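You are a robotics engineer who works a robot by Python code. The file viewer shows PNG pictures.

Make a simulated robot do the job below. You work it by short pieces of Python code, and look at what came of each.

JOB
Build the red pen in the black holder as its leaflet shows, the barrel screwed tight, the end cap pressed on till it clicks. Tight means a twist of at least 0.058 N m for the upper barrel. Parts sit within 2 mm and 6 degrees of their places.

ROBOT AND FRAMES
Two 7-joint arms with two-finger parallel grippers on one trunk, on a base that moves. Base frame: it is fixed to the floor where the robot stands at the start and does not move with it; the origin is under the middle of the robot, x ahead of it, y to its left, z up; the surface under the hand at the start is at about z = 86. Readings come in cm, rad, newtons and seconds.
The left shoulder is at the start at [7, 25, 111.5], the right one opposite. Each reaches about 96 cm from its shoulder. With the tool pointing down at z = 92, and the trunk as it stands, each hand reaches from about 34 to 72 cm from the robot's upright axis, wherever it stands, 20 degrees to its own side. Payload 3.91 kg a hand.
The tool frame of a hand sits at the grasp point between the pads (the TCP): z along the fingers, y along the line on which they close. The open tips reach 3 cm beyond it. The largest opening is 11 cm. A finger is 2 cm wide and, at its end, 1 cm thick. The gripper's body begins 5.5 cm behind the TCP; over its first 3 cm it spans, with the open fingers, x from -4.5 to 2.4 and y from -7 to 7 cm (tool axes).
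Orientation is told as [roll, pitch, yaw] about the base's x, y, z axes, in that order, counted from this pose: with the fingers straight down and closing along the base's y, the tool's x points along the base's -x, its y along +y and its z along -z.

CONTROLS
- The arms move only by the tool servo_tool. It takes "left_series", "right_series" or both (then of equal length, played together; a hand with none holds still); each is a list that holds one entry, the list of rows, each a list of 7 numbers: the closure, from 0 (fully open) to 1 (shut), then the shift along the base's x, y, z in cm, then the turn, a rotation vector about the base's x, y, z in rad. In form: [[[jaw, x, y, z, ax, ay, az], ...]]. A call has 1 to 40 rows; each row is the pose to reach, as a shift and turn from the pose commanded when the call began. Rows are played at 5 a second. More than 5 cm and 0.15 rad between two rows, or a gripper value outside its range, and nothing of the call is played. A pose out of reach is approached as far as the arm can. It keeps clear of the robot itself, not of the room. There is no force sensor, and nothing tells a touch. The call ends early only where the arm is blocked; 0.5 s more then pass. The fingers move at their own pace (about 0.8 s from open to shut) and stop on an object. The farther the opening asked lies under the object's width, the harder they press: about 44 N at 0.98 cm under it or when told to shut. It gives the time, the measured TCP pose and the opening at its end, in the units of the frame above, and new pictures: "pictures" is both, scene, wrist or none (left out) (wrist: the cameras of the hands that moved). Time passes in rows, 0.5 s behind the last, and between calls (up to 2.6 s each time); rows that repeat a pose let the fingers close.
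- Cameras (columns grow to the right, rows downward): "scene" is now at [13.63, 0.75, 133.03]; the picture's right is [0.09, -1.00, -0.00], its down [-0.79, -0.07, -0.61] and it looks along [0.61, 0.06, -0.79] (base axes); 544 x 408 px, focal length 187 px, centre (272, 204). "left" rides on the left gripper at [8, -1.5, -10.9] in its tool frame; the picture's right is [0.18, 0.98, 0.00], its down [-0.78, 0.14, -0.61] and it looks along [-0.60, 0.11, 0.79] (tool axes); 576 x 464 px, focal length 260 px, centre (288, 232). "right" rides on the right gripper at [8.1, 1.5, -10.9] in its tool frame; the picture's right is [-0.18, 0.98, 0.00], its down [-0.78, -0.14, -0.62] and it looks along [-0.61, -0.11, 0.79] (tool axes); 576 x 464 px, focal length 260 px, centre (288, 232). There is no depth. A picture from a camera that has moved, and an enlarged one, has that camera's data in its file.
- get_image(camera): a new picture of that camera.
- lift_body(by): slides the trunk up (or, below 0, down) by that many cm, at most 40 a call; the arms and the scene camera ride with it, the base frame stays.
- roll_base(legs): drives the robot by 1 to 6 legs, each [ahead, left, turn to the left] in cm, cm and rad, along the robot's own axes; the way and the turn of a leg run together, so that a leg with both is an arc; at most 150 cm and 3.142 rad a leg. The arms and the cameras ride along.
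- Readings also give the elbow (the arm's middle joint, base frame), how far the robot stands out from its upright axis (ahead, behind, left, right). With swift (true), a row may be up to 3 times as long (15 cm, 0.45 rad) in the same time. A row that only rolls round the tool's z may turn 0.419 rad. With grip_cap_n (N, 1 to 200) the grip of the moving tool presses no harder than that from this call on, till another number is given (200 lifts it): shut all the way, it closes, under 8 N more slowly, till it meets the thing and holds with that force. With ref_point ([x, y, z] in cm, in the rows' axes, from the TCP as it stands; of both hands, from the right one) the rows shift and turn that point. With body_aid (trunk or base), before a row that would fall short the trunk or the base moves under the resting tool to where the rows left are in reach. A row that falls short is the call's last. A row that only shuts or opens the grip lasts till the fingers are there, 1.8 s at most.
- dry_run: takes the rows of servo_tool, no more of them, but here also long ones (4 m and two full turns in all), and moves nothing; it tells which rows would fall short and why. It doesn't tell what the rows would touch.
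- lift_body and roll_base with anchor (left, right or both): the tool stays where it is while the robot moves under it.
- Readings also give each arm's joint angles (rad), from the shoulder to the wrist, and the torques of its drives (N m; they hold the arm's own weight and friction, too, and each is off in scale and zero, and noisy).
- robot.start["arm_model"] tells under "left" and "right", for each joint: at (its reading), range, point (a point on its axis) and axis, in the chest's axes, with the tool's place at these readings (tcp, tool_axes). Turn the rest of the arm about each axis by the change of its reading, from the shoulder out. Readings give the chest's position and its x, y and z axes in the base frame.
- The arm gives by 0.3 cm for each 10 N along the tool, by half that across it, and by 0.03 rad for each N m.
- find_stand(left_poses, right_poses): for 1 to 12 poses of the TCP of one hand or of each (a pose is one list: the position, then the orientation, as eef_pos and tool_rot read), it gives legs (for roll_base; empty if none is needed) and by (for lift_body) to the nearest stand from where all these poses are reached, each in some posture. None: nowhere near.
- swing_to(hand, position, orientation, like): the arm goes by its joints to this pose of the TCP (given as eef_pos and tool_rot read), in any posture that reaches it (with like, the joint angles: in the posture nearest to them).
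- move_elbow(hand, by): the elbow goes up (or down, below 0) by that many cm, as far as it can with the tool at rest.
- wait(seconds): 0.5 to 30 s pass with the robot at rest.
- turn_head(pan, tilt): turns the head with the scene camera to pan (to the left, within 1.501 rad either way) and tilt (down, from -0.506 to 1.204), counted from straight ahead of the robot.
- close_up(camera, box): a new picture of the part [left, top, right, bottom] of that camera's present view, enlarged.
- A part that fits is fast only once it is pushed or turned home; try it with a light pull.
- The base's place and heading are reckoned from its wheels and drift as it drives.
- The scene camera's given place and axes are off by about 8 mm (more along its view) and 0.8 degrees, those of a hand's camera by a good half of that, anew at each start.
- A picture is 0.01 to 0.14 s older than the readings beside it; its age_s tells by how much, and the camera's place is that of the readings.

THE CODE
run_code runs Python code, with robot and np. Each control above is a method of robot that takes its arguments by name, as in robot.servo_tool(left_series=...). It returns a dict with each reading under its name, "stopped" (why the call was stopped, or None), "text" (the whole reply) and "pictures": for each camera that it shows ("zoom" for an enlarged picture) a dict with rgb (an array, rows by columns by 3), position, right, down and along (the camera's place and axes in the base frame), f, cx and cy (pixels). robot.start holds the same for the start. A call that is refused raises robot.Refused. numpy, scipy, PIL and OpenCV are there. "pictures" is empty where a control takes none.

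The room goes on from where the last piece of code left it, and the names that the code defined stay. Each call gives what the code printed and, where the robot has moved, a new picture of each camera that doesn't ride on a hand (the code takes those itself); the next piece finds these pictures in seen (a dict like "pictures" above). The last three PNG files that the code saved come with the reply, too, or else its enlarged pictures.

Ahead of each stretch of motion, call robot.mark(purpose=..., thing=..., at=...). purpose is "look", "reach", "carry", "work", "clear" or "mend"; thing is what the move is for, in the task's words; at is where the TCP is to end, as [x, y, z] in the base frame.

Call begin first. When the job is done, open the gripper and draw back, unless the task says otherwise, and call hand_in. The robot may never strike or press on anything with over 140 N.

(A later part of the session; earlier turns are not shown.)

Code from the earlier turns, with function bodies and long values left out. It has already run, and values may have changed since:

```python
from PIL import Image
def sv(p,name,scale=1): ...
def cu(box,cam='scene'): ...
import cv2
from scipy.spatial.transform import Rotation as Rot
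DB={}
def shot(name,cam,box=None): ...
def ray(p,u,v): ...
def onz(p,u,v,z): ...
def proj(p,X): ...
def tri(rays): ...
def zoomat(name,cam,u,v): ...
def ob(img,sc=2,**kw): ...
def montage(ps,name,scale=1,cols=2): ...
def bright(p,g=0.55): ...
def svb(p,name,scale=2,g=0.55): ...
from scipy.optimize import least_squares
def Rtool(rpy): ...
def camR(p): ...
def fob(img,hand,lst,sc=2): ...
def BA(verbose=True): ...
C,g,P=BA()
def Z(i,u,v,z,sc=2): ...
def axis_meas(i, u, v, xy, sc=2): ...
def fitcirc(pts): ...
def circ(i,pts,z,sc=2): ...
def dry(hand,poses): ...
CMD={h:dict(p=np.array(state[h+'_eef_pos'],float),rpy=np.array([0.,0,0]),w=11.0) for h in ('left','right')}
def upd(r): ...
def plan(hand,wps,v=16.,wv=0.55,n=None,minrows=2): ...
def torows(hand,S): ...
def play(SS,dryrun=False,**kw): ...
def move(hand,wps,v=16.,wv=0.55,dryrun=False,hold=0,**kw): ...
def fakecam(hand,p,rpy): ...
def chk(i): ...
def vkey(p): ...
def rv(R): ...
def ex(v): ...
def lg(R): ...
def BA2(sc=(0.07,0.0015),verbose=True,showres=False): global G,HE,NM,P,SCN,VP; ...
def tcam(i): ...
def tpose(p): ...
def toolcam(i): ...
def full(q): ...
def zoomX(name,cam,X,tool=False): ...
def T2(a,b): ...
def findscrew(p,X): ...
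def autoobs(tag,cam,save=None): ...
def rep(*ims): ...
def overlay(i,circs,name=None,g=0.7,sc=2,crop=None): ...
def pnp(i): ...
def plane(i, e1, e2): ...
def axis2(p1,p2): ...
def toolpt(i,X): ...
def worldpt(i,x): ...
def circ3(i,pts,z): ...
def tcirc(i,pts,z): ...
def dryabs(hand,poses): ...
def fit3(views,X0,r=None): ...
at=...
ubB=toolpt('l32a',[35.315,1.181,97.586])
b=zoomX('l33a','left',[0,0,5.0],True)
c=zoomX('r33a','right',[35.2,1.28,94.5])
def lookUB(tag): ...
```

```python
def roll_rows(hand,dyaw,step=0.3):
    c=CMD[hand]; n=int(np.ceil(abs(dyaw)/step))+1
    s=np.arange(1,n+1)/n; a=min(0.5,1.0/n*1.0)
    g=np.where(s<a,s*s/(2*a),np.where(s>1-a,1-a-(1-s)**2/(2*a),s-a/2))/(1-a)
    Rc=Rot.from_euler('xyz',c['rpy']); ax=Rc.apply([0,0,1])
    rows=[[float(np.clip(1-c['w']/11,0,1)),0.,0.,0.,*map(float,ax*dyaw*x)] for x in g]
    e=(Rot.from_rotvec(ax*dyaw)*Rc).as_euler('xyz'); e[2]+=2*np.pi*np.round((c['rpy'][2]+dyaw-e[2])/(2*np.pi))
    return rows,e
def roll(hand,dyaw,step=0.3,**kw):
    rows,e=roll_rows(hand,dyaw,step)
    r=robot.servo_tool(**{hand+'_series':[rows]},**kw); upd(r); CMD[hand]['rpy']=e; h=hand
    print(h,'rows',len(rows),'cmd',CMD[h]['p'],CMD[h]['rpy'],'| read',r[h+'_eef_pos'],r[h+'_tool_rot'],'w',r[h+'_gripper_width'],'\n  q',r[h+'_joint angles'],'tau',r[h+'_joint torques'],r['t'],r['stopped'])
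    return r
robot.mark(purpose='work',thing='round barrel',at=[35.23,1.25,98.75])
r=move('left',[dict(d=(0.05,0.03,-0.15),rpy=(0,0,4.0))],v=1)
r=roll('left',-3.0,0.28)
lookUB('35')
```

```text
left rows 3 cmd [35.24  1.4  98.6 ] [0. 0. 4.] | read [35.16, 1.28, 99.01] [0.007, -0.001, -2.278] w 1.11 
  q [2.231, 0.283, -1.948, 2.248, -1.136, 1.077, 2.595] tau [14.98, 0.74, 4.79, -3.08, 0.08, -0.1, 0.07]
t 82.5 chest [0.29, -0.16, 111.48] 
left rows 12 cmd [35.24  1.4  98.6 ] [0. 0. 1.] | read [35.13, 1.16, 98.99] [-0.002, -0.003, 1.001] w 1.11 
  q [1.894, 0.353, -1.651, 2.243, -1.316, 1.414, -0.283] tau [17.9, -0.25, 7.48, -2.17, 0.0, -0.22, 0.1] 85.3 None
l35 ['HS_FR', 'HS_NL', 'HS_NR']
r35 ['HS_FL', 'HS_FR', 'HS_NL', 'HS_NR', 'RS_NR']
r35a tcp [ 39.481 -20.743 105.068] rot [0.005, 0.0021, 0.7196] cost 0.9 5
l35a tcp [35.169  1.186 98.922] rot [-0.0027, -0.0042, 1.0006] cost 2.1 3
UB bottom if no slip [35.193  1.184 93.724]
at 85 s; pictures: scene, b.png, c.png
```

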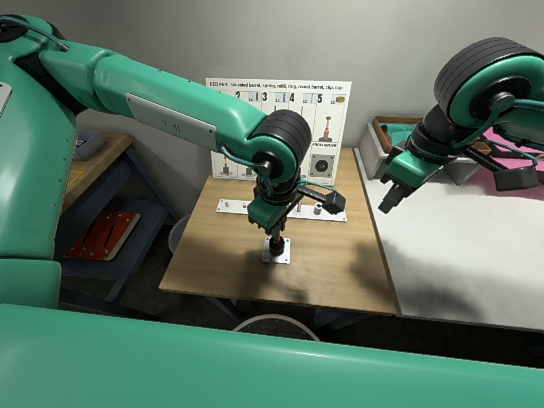

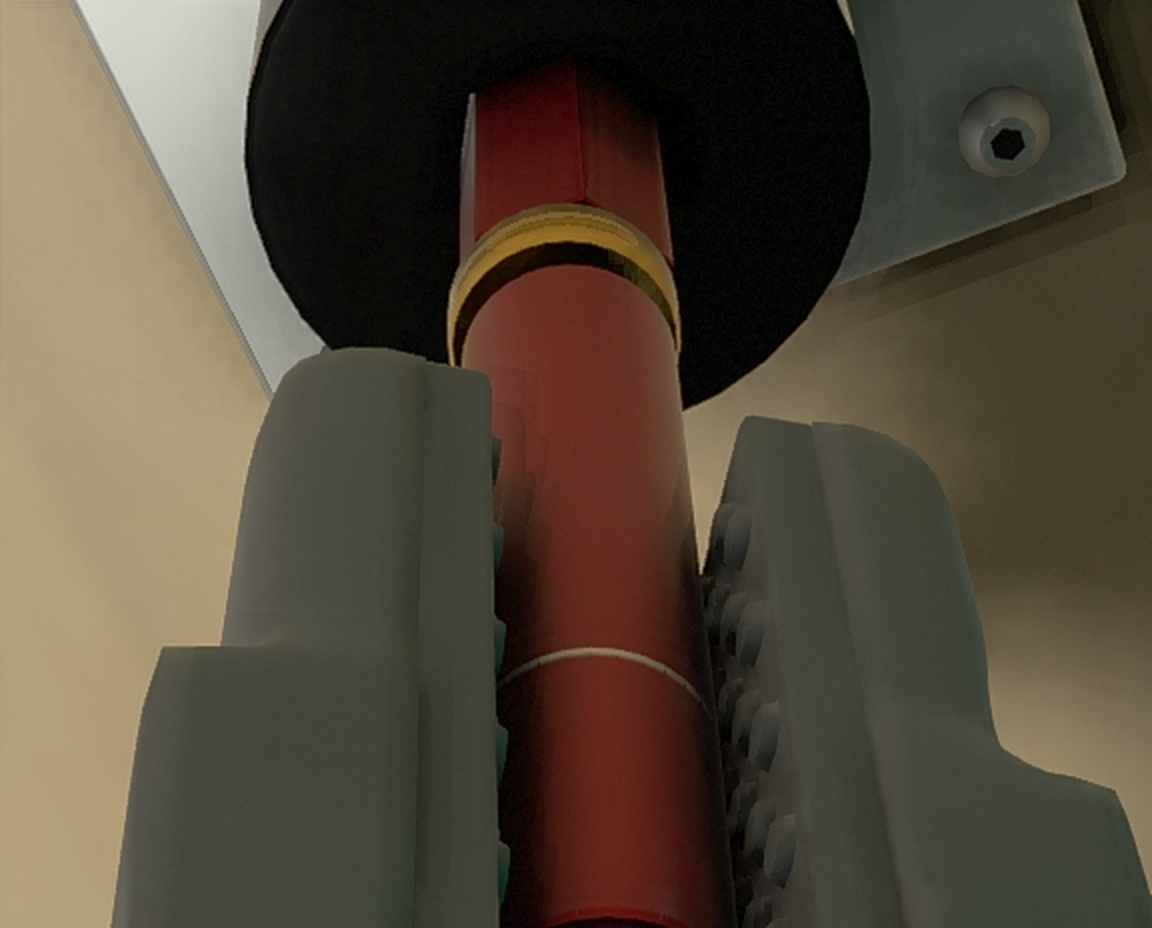

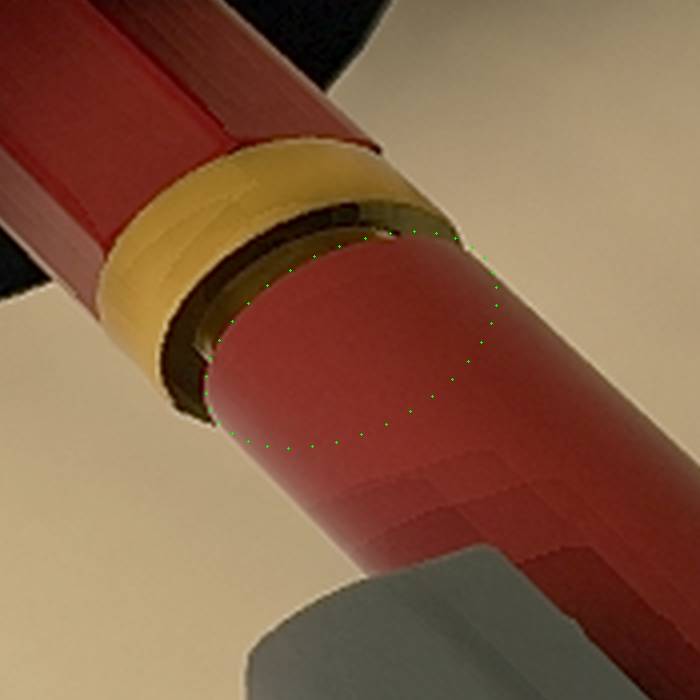

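```python
ims=[overlay(i,[],sc=5,crop=([35.23,1.26,93.6],300),g=0.6) for i in ('r34a','r35a')]
montage(ims,'a.png')
def edgeprofile(i,axis_xy,r_,zs):
    # colours along the side of a cylinder that faces the camera
    q=tcam(i); d=q['position'][:2]-axis_xy; a0=np.arctan2(d[1],d[0]); out=[]
    for z in zs:
        a=a0+np.linspace(-0.5,0.5,21); X=np.c_[axis_xy[0]+r_*np.cos(a),axis_xy[1]+r_*np.sin(a),np.full(21,z)]
        uv=proj(q,X)-0.5
        out.append(cv2.remap(DB[i]['rgb'].astype(np.float32),uv[:,0].astype(np.float32)[None],uv[:,1].astype(np.float32)[None],cv2.INTER_LINEAR)[0].mean(0))
    return np.array(out)
def edges(i,xy=np.array([35.235,1.256])):
    zs=np.arange(92.6,94.4,0.01); c=edgeprofile(i,xy,0.6,zs)
    red=c[:,0]-c[:,1]*1.5; 
    g=np.gradient(cv2.GaussianBlur(red[:,None],(0,0),1.5).ravel())
    m=zs>93.25; top=zs[m][np.argmax(g[m])]; m2=zs<93.15; bot=zs[m2][np.argmin(g[m2])]
    return round(bot,3),round(top,3),round(top-bot,3)
for i in ('r33a','r34a','r35a'): print(i,edges(i))
```

```text
r33a (np.float64(92.99), np.float64(93.49), np.float64(0.5))
r34a (np.float64(92.93), np.float64(93.76), np.float64(0.83))
r35a (np.float64(92.88), np.float64(93.67), np.float64(0.79))
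at 85 s; pictures: a.png
```

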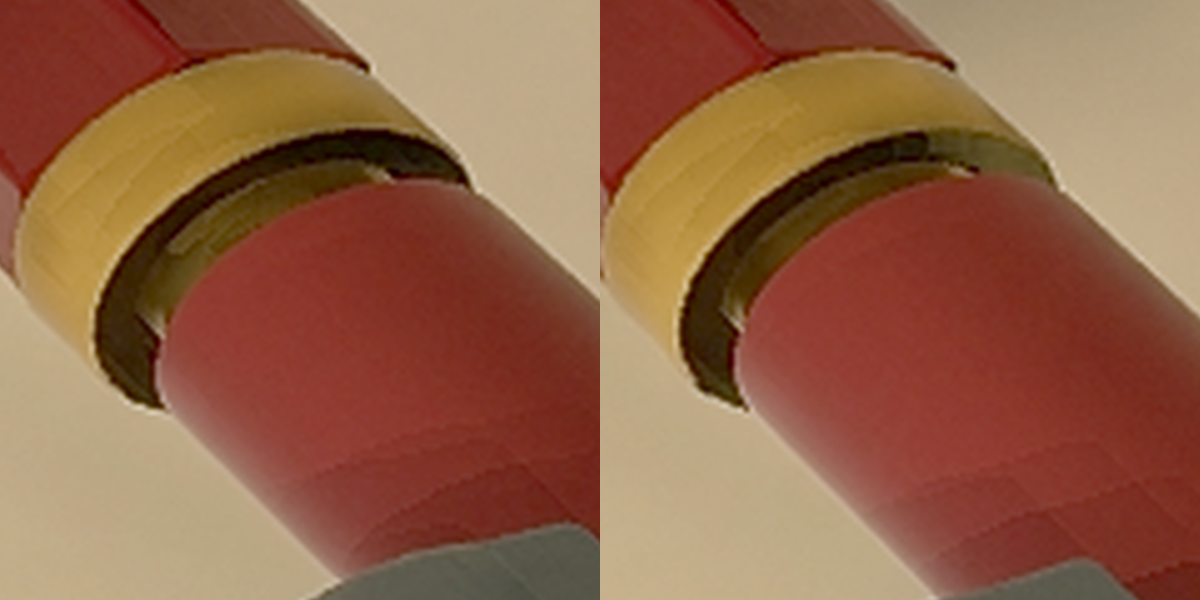

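```python
def roll(hand,dyaw,step=0.3,shift=None,pre=None,post=None,**kw):
    rows,e=roll_rows(hand,dyaw,step)
    if shift is not None:
        rows=[[rows[0][0],0,0,0,*(0.3*np.array(rows[0][4:]))]]+rows
        for q in rows: q[1:4]=[float(x) for x in shift]
        rows=[[float(x) for x in q] for q in rows]
    r=robot.servo_tool(**{hand+'_series':[rows]},**kw); upd(r); CMD[hand]['rpy']=e; h=hand
    if shift is not None: CMD[hand]['p']=CMD[hand]['p']+shift
    print(h,'rows',len(rows),'cmd',CMD[h]['p'],CMD[h]['rpy'],'| read',r[h+'_eef_pos'],r[h+'_tool_rot'],'w',r[h+'_gripper_width'],'\n  q',r[h+'_joint angles'],'tau',r[h+'_joint torques'],r['t'],r['stopped'])
    return r
r=roll('left',-2.55,0.3,shift=np.array([0.04,0.04,0.0]))
lookUB('36'); print(edges('r36a'))
```

```text
left rows 11 cmd [35.28  1.44 98.6 ] [ 0.    0.   -1.55] | read [35.37, 1.29, 98.83] [0.0, -0.001, -1.545] w 1.11 
  q [1.716, 0.358, -1.491, 2.246, -1.388, 1.587, -2.793] tau [18.62, -0.22, 7.8, -1.94, 0.21, -0.09, 0.04] 87.9 None
l36 ['HS_FL', 'HS_FR', 'HS_NL', 'HS_NR']
r36 ['HS_FL', 'HS_FR', 'HS_NL', 'HS_NR', 'RS_NR']
r36a tcp [ 39.492 -20.748 105.064] rot [0.0051, 0.0021, 0.7194] cost 0.8 5
l36a tcp [35.226  1.311 98.853] rot [0.0003, -0.0013, -1.5465] cost 3.2 4
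UB bottom if no slip [35.22   1.314 93.655]
(np.float64(92.98), np.float64(93.74), np.float64(0.76))
at 88 s; pictures: scene, b.png, c.png
```

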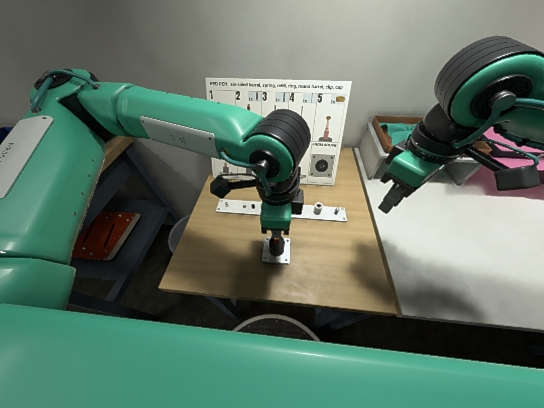

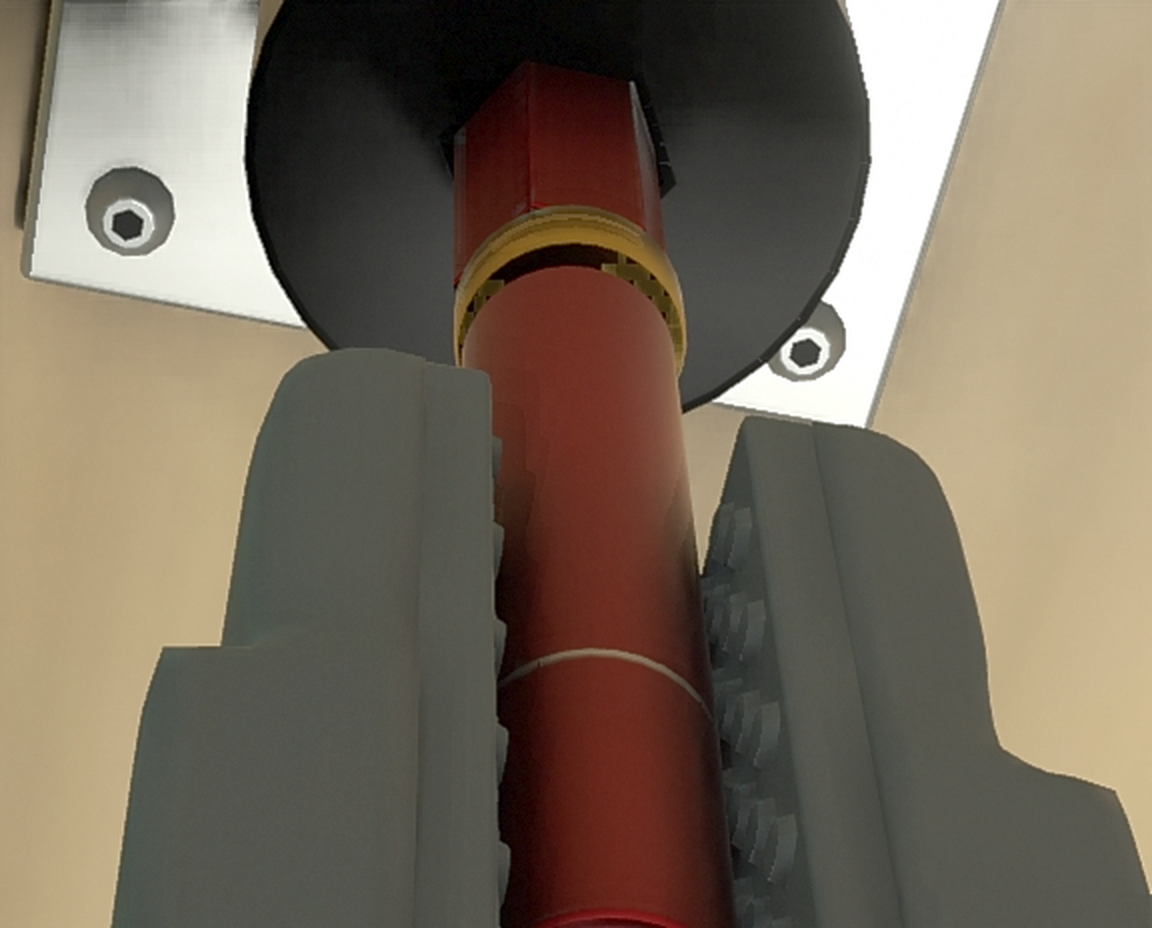

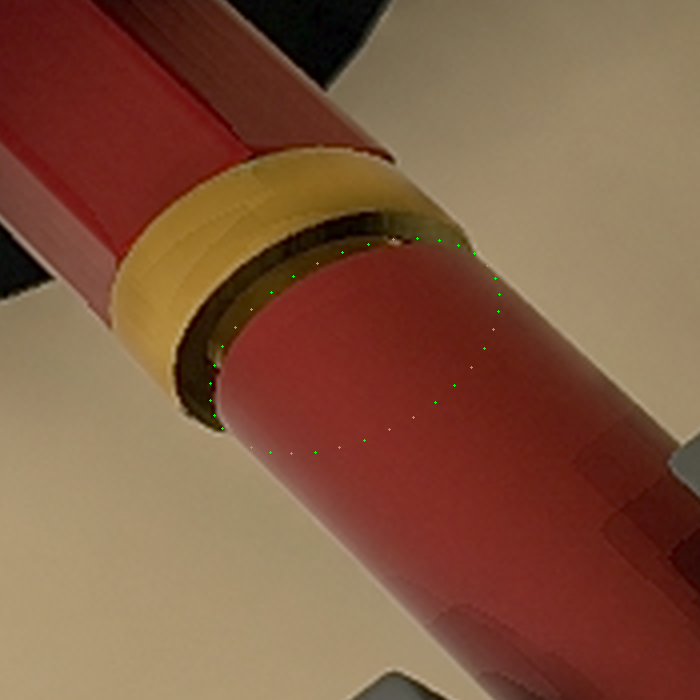

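```python
def setjaw(hand,w,**kw):
    return play({hand:np.array([np.r_[CMD[hand]['p'],CMD[hand]['rpy'],w]])},**kw)
def unwind(hand,dyaw,w=2.3,shift=(0,0,0)):
    CMD[hand]['w']=w
    rows,e=roll_rows(hand,dyaw,0.40); j=rows[0][0]
    rows=[[j,0,0,0,0,0,0],[j,*shift,*(0.3*np.array(rows[0][4:]))]]+[[j,*shift,*q[4:]] for q in rows]
    rows=[[float(x) for x in q] for q in rows]
    r=robot.servo_tool(**{hand+'_series':[rows]}); upd(r); CMD[hand]['rpy']=e; CMD[hand]['p']=CMD[hand]['p']+shift; h=hand
    print(h,'rows',len(rows),'cmd',CMD[h]['p'],CMD[h]['rpy'],'| read',r[h+'_eef_pos'],r[h+'_tool_rot'],'w',r[h+'_gripper_width'],'\n  q',r[h+'_joint angles'],'tau',r[h+'_joint torques'],r['t'],r['stopped'])
    return r
robot.mark(purpose='work',thing='round barrel',at=[35.23,1.25,98.7])
r=unwind('left',5.65,shift=(-0.03,-0.05,0))
lookUB('37'); print(edges('r37a'))
```

```text
left rows 18 cmd [35.25  1.39 98.6 ] [0.  0.  4.1] | read [35.29, 1.25, 98.59] [-0.002, -0.002, -2.182] w 2.32 
  q [2.236, 0.274, -1.965, 2.246, -1.131, 1.061, 2.686] tau [18.16, 2.33, 8.23, -4.46, 0.16, -0.07, 0.06] 92.2 None
l37 ['HS_FL', 'HS_FR', 'HS_NL', 'RS_FR', 'RS_NR']
r37 ['HS_FL', 'HS_FR', 'HS_NL', 'HS_NR', 'RS_NR']
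r37a tcp [ 39.511 -20.763 105.049] rot [0.0053, 0.0027, 0.7195] cost 0.7 5
l37a tcp [35.243  1.255 98.635] rot [-0.0017, -0.0028, -2.1813] cost 2.3 5
UB bottom if no slip [35.227  1.26  93.436]
(np.float64(92.94), np.float64(93.7), np.float64(0.76))
at 92 s; pictures: scene, b.png, c.png
```

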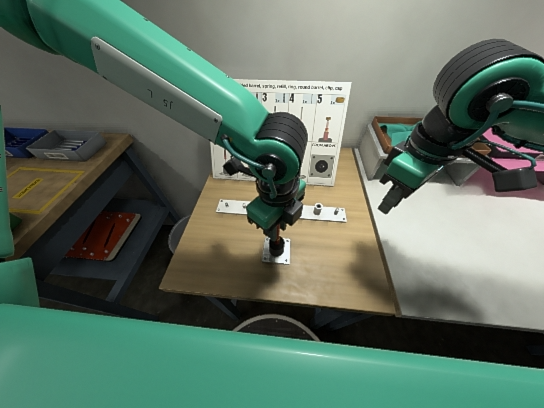

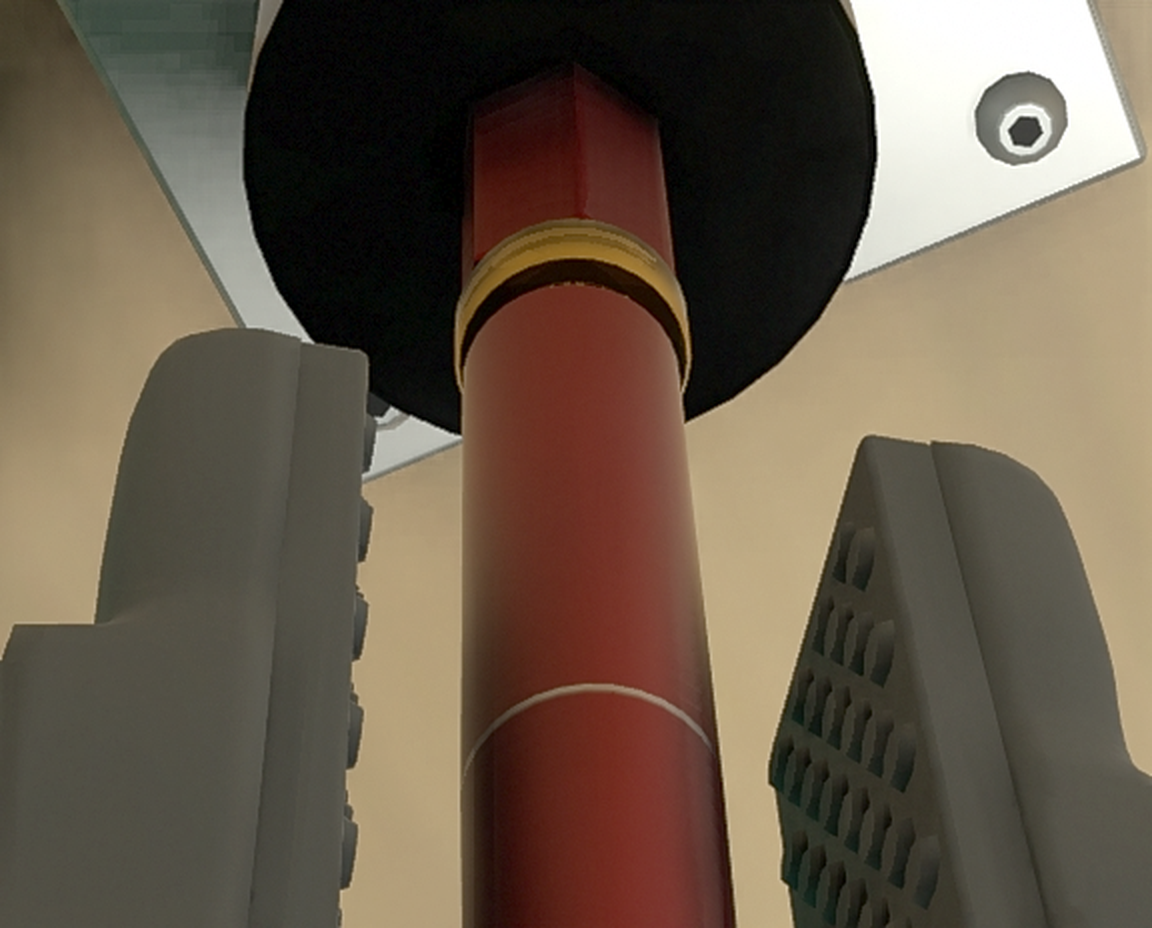

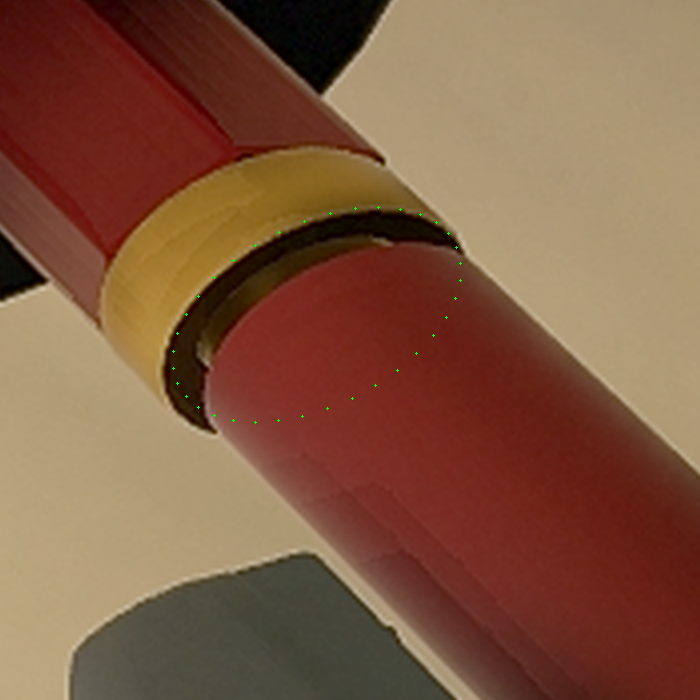

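```python
robot.mark(purpose='work',thing='round barrel',at=[35.23,1.25,98.5])
def stroke(hand,dyaw,shift,step=0.33,**kw):
    CMD[hand]['w']=0.0
    rows,e=roll_rows(hand,dyaw,step)
    rows=[[1,0,0,0,0,0,0],[1,*shift,*(0.3*np.array(rows[0][4:]))]]+[[1,*shift,*q[4:]] for q in rows]
    rows=[[float(x) for x in q] for q in rows]
    r=robot.servo_tool(**{hand+'_series':[rows]},**kw); upd(r); CMD[hand]['rpy']=e; CMD[hand]['p']=CMD[hand]['p']+shift; h=hand
    print(h,'rows',len(rows),'cmd',CMD[h]['p'],CMD[h]['rpy'],'| read',r[h+'_eef_pos'],r[h+'_tool_rot'],'w',r[h+'_gripper_width'],'\n  q',r[h+'_joint angles'],'tau',r[h+'_joint torques'],r['t'],r['stopped'])
    return r
r=stroke('left',-5.7,(0.02,0.02,-0.15))
lookUB('38'); print(edges('r38a'))
```

```text
left rows 21 cmd [35.27  1.41 98.45] [ 0.   0.  -1.6] | read [35.06, 1.29, 98.56] [-0.001, -0.002, -1.604] w 1.12 
  q [1.712, 0.358, -1.494, 2.244, -1.391, 1.585, -2.852] tau [19.12, 0.22, 7.85, -1.91, 0.04, 0.11, 0.1] 97.6 None
l38 ['HS_FL', 'HS_FR', 'HS_NL', 'HS_NR']
r38 ['HS_FL', 'HS_FR', 'HS_NL', 'HS_NR', 'RS_NR']
r38a tcp [ 39.485 -20.757 105.07 ] rot [0.0052, 0.002, 0.7195] cost 1.0 5
l38a tcp [35.263  1.272 98.567] rot [-0.001, -0.0031, -1.603] cost 5.4 4
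UB bottom if no slip [35.25   1.266 93.369]
(np.float64(92.95), np.float64(93.64), np.float64(0.69))
at 98 s; pictures: scene, b.png, c.png
```

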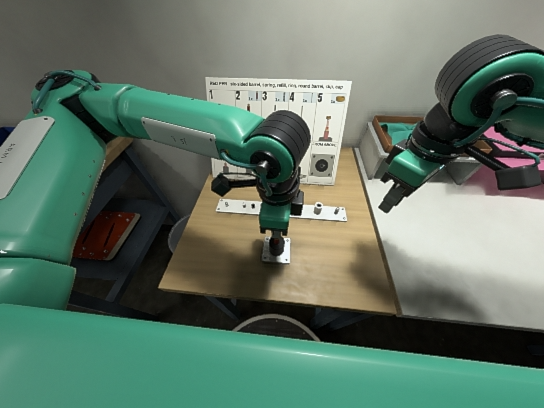

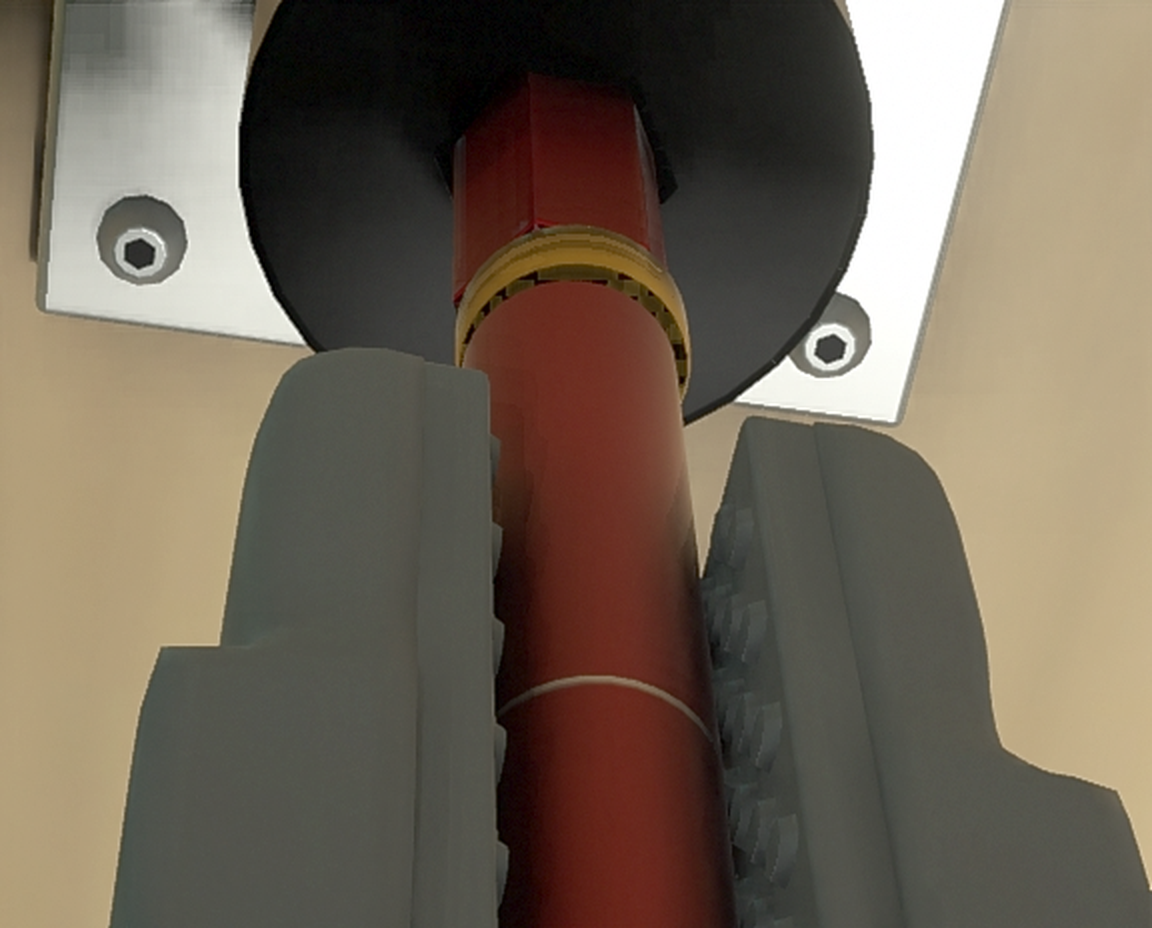

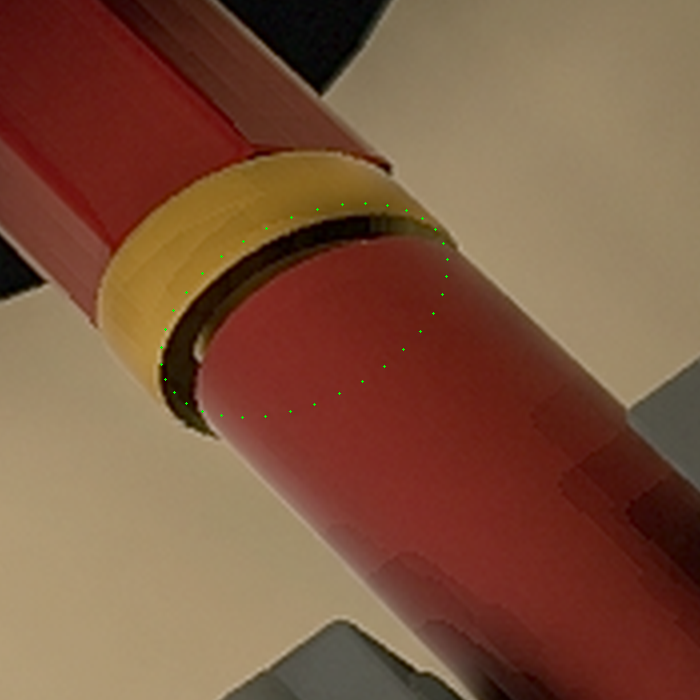

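```python
robot.mark(purpose='work',thing='round barrel',at=[35.23,1.25,98.45])
r=unwind('left',5.7,shift=(-0.02,-0.02,0.03))
r=stroke('left',-5.7,(0.02,0.02,-0.12))
lookUB('39'); print(edges('r39a'))
```

```text
left rows 18 cmd [35.25  1.39 98.48] [0.  0.  4.1] | read [35.24, 1.4, 98.52] [-0.003, -0.001, -2.181] w 2.3 
  q [2.224, 0.279, -1.955, 2.246, -1.141, 1.077, 2.693] tau [19.21, 1.8, 7.9, -4.16, 0.06, -0.06, 0.02] 102.3 None
left rows 21 cmd [35.27  1.41 98.36] [ 0.   0.  -1.6] | read [35.23, 1.41, 98.48] [0.003, -0.002, -1.601] w 1.15 
  q [1.712, 0.358, -1.496, 2.248, -1.395, 1.585, -2.848] tau [19.91, 0.78, 8.81, -1.69, 0.22, -0.12, 0.09] 107.8 None
l39 ['HS_FL', 'HS_FR', 'HS_NL', 'HS_NR']
r39 ['HS_FL', 'HS_FR', 'HS_NL', 'HS_NR', 'RS_NR']
r39a tcp [ 39.498 -20.746 105.076] rot [0.0054, 0.002, 0.7194] cost 0.8 5
l39a tcp [35.231  1.353 98.494] rot [0.0026, -0.0018, -1.6015] cost 0.8 4
UB bottom if no slip [35.237  1.353 93.295]
(np.float64(92.92), np.float64(93.56), np.float64(0.64))
at 108 s; pictures: scene, b.png, c.png
```

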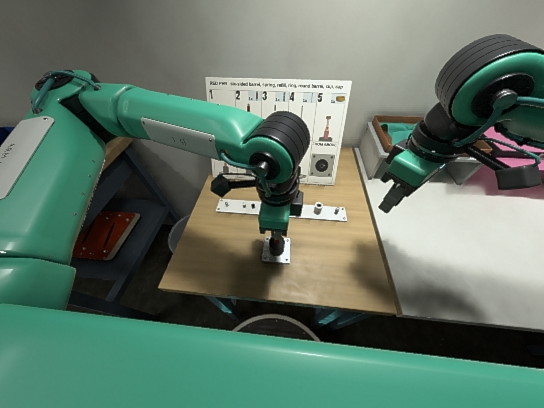

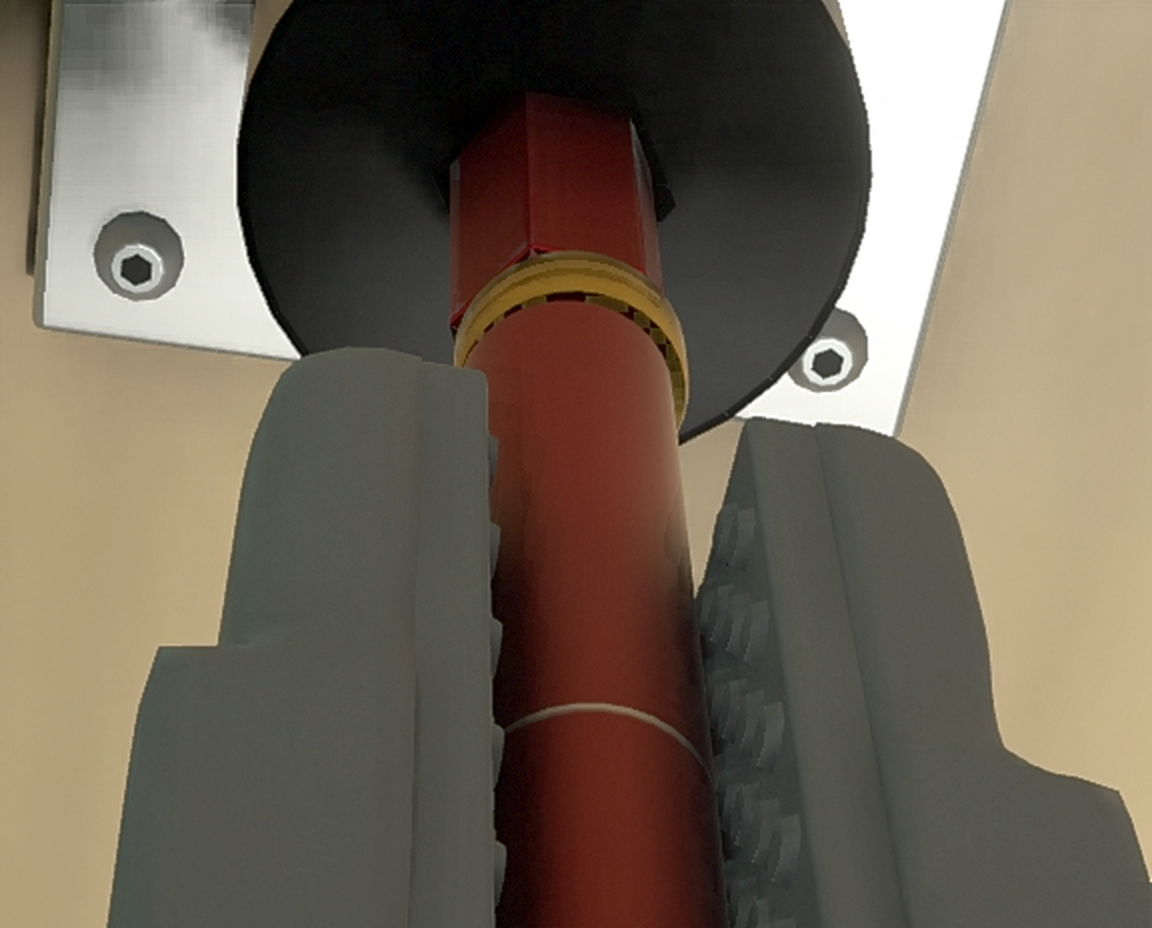

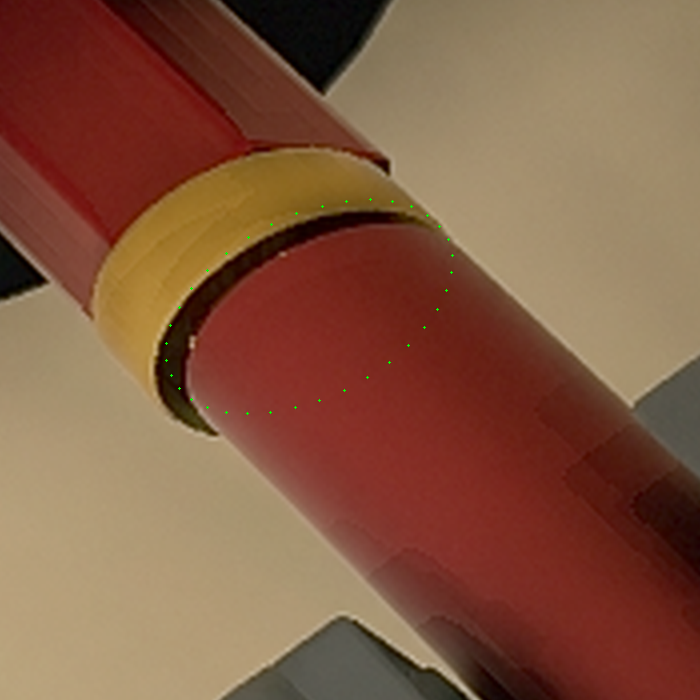

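```python
robot.mark(purpose='work',thing='round barrel',at=[35.23,1.25,98.4])
r=unwind('left',5.7,shift=(-0.02,-0.06,0.03))
r=stroke('left',-5.7,(0.02,0.02,-0.11))
lookUB('40'); print(edges('r40a'))
```

```text
left rows 18 cmd [35.25  1.35 98.39] [0.  0.  4.1] | read [35.08, 1.2, 98.32] [-0.003, 0.003, -2.181] w 2.35 
  q [2.215, 0.276, -1.948, 2.244, -1.148, 1.084, 2.704] tau [18.54, 1.42, 7.89, -4.64, 0.06, -0.17, 0.12] 112.2 None
left rows 21 cmd [35.27  1.37 98.28] [ 0.   0.  -1.6] | read [35.1, 1.38, 98.39] [-0.001, -0.004, -1.605] w 1.15 
  q [1.696, 0.361, -1.499, 2.251, -1.41, 1.581, -2.852] tau [18.97, 0.94, 8.15, -1.04, 0.23, 0.38, 0.12] 117.6 None
l40 ['HS_FL', 'HS_FR', 'HS_NL', 'HS_NR']
r40 ['HS_FL', 'HS_FR', 'HS_NL', 'HS_NR', 'RS_NR']
r40a tcp [ 39.486 -20.78  105.057] rot [0.0052, 0.0019, 0.7194] cost 0.8 5
l40a tcp [35.28   1.355 98.398] rot [-0.0015, -0.004, -1.606] cost 1.1 4
UB bottom if no slip [35.265  1.345 93.199]
(np.float64(92.95), np.float64(93.47), np.float64(0.52))
at 118 s; pictures: scene, b.png, c.png
```

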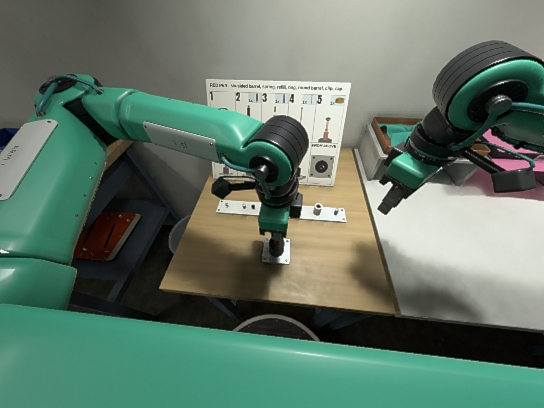

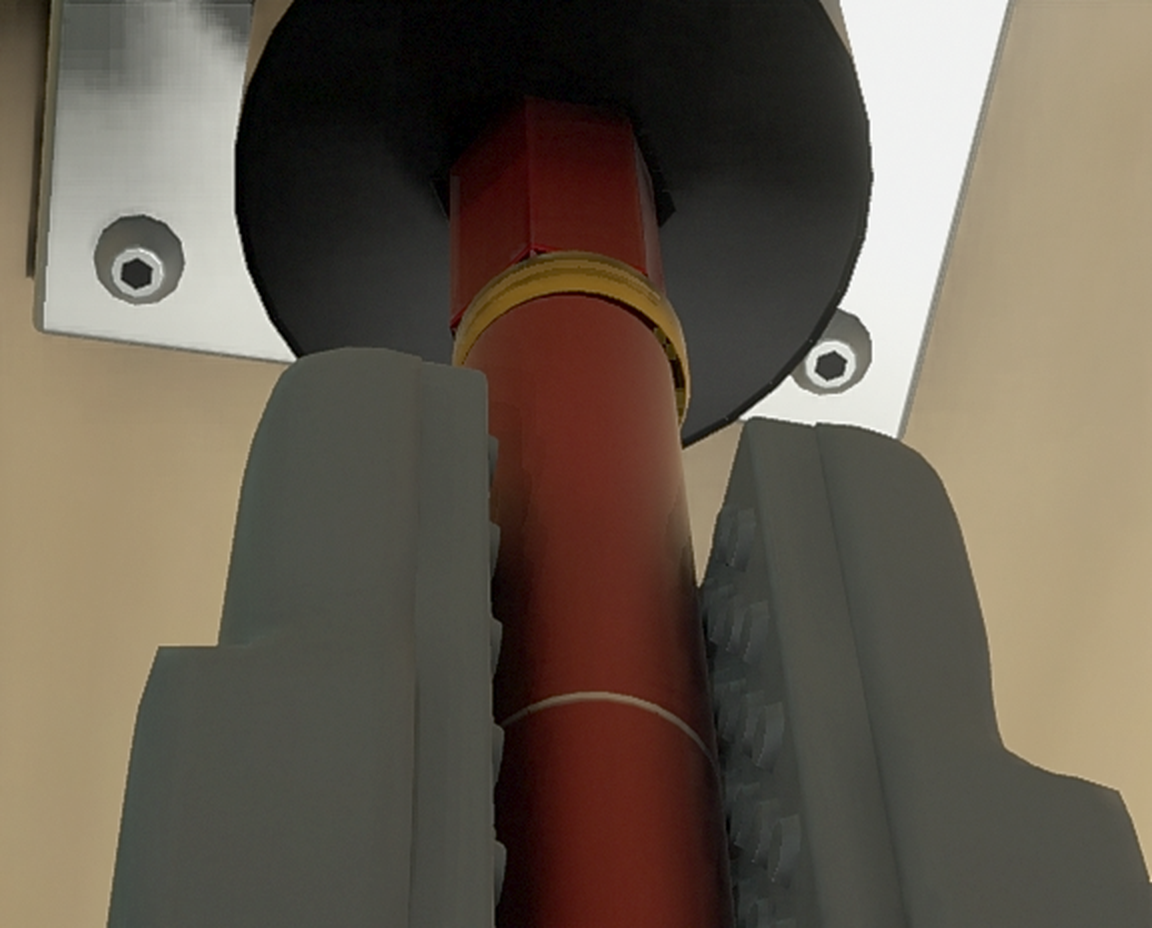

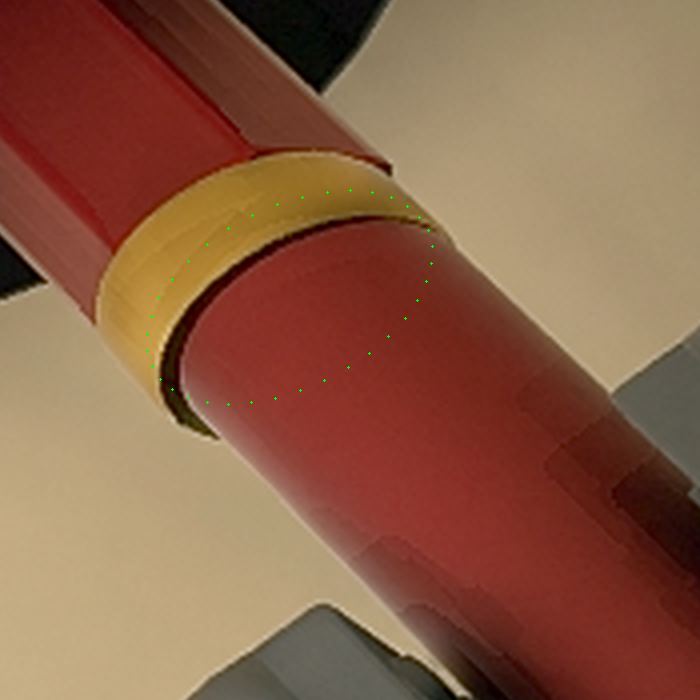

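```python
robot.mark(purpose='work',thing='round barrel',at=[35.23,1.25,98.35])
r=unwind('left',4.6,shift=(-0.02,-0.04,0.05))
r=stroke('left',-2.0,(0.01,0.02,-0.07),step=0.28,grip_cap_n=10)
lookUB('41'); print(edges('r41a'))
montage([bright(DB[i],0.7) for i in ('l39b','l40b','l41b')],'a.png',cols=3)
```

```text
left rows 15 cmd [35.25  1.33 98.33] [0. 0. 3.] | read [35.26, 1.32, 98.35] [-0.001, -0.001, 3.004] w 2.35 
  q [2.066, 0.325, -1.822, 2.248, -1.241, 1.227, 1.667] tau [19.27, 1.64, 9.19, -3.62, 0.1, -0.03, 0.15] 121.2 None
left rows 11 cmd [35.26  1.35 98.26] [0. 0. 1.] | read [35.29, 1.32, 98.3] [-0.001, -0.004, 0.998] w 1.12 
  q [1.874, 0.353, -1.658, 2.25, -1.34, 1.412, -0.278] tau [19.23, 1.55, 8.48, -2.45, 0.19, -0.11, 0.09] 124.6 None
l41 ['HS_FR', 'HS_NL', 'HS_NR']
r41 ['HS_FL', 'HS_FR', 'HS_NL', 'HS_NR', 'RS_NR']
r41a tcp [ 39.5   -20.745 105.041] rot [0.0051, 0.0026, 0.7196] cost 0.8 5
l41a tcp [35.23   1.291 98.329] rot [-0.0015, -0.0029, 0.9977] cost 0.6 3
UB bottom if no slip [35.245  1.287 93.131]
(np.float64(92.92), np.float64(93.44), np.float64(0.52))
at 125 s; pictures: scene, b.png, c.png, a.png
```

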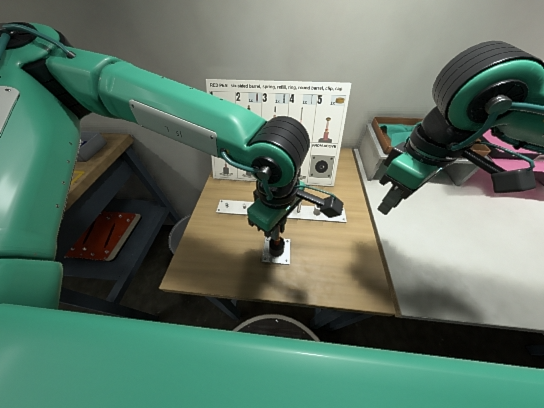

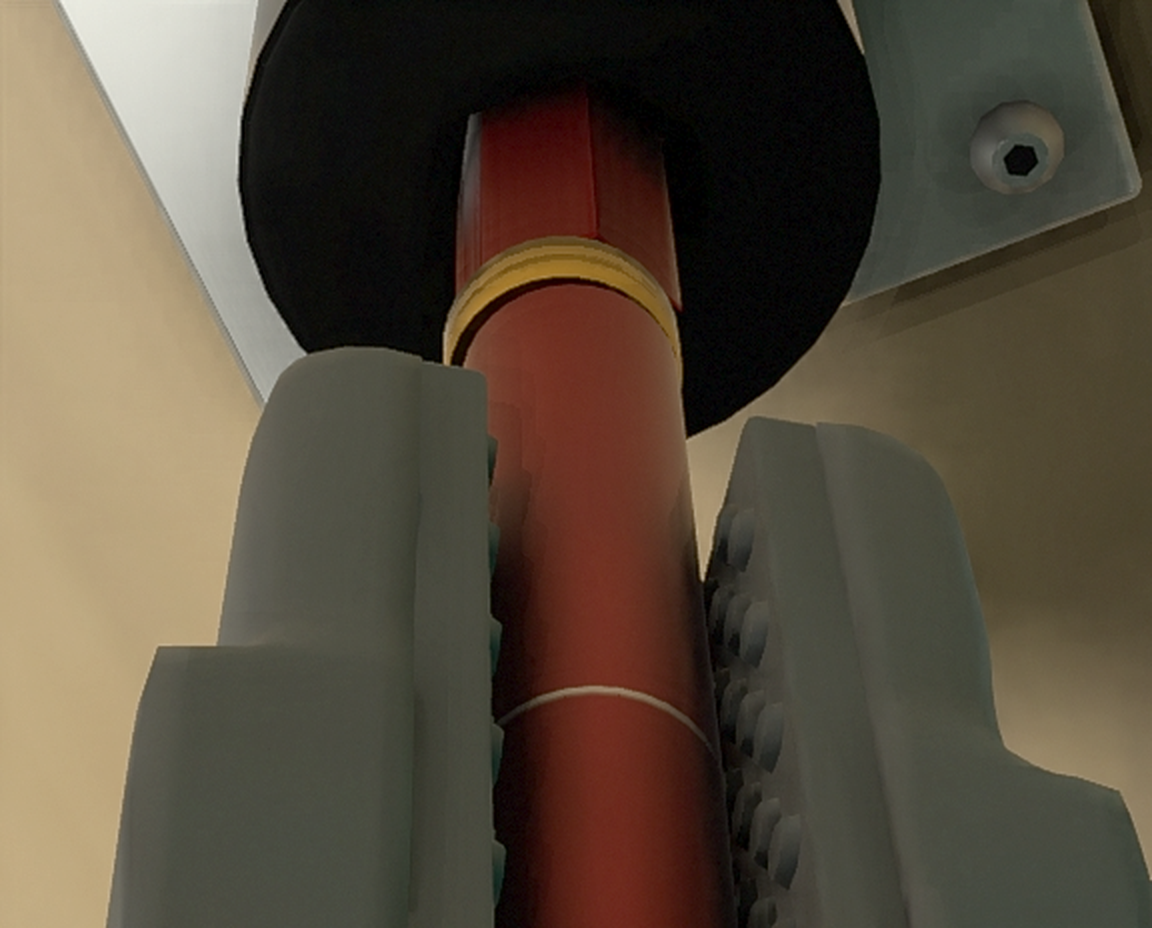

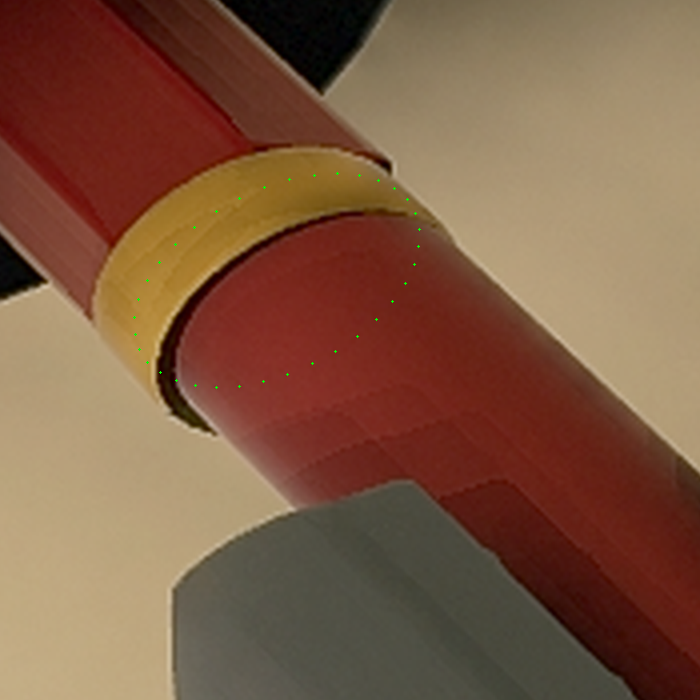

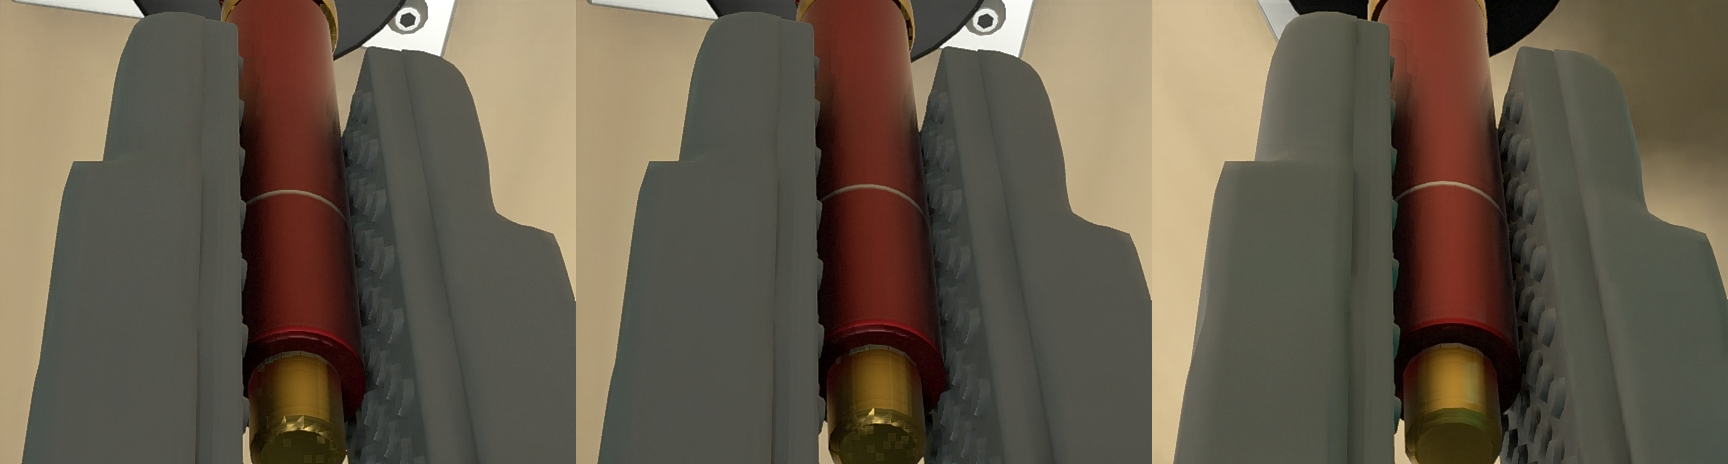

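```python
def stubshot(tag):
    f=shot(tag+'_f','left'); u,v=proj(toolcam(tag+'_f'),[0,0,-1.3]); u,v=round(u),round(v)
    acc=[zoomat(tag,'left',u,v)['rgb'].astype(float) for _ in range(3)]
    DB[tag]['rgb']=np.mean(acc,0).astype(np.uint8)
    return bright(DB[tag],0.55).crop((188,120,388,360)).resize((800,960),Image.BICUBIC)
A=stubshot('st1'); A.save('a.png')
```

```text
at 125 s; pictures: a.png
```

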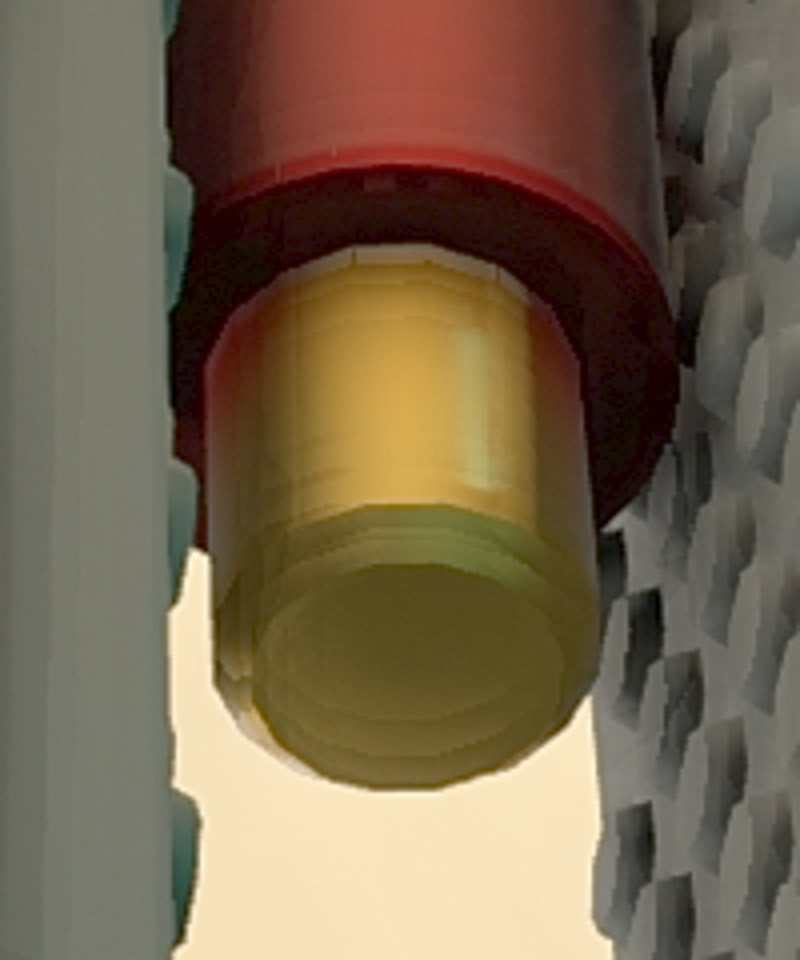

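```python
robot.mark(purpose='work',thing='round barrel',at=[35.23,1.27,98.33])
r=stroke('left',-0.982,(0,0,0),step=0.2,grip_cap_n=20)
B=stubshot('st2'); montage([A,B],'a.png')
lookUB('42'); print(edges('r42a'))
```

```text
left rows 8 cmd [35.26  1.35 98.26] [0.    0.    0.018] | read [35.3, 1.15, 98.32] [-0.001, -0.002, 0.02] w 1.12 
  q [1.813, 0.358, -1.593, 2.248, -1.358, 1.48, -1.244] tau [19.46, 0.72, 9.1, -2.22, 0.34, -0.17, 0.04] 126.6 None
l42 ['HS_FL', 'HS_FR', 'HS_NL', 'HS_NR', 'RS_FL', 'RS_FR', 'RS_NL', 'RS_NR']
r42 ['HS_FL', 'HS_FR', 'HS_NL', 'HS_NR', 'RS_NR']
r42a tcp [ 39.491 -20.753 105.056] rot [0.0054, 0.0025, 0.7195] cost 0.7 5
l42a tcp [35.228  1.269 98.326] rot [0.001, -0.0012, 0.0202] cost 2.1 8
UB bottom if no slip [35.225  1.267 93.127]
(np.float64(92.91), np.float64(93.43), np.float64(0.52))
at 127 s; pictures: scene, a.png, b.png, c.png
```

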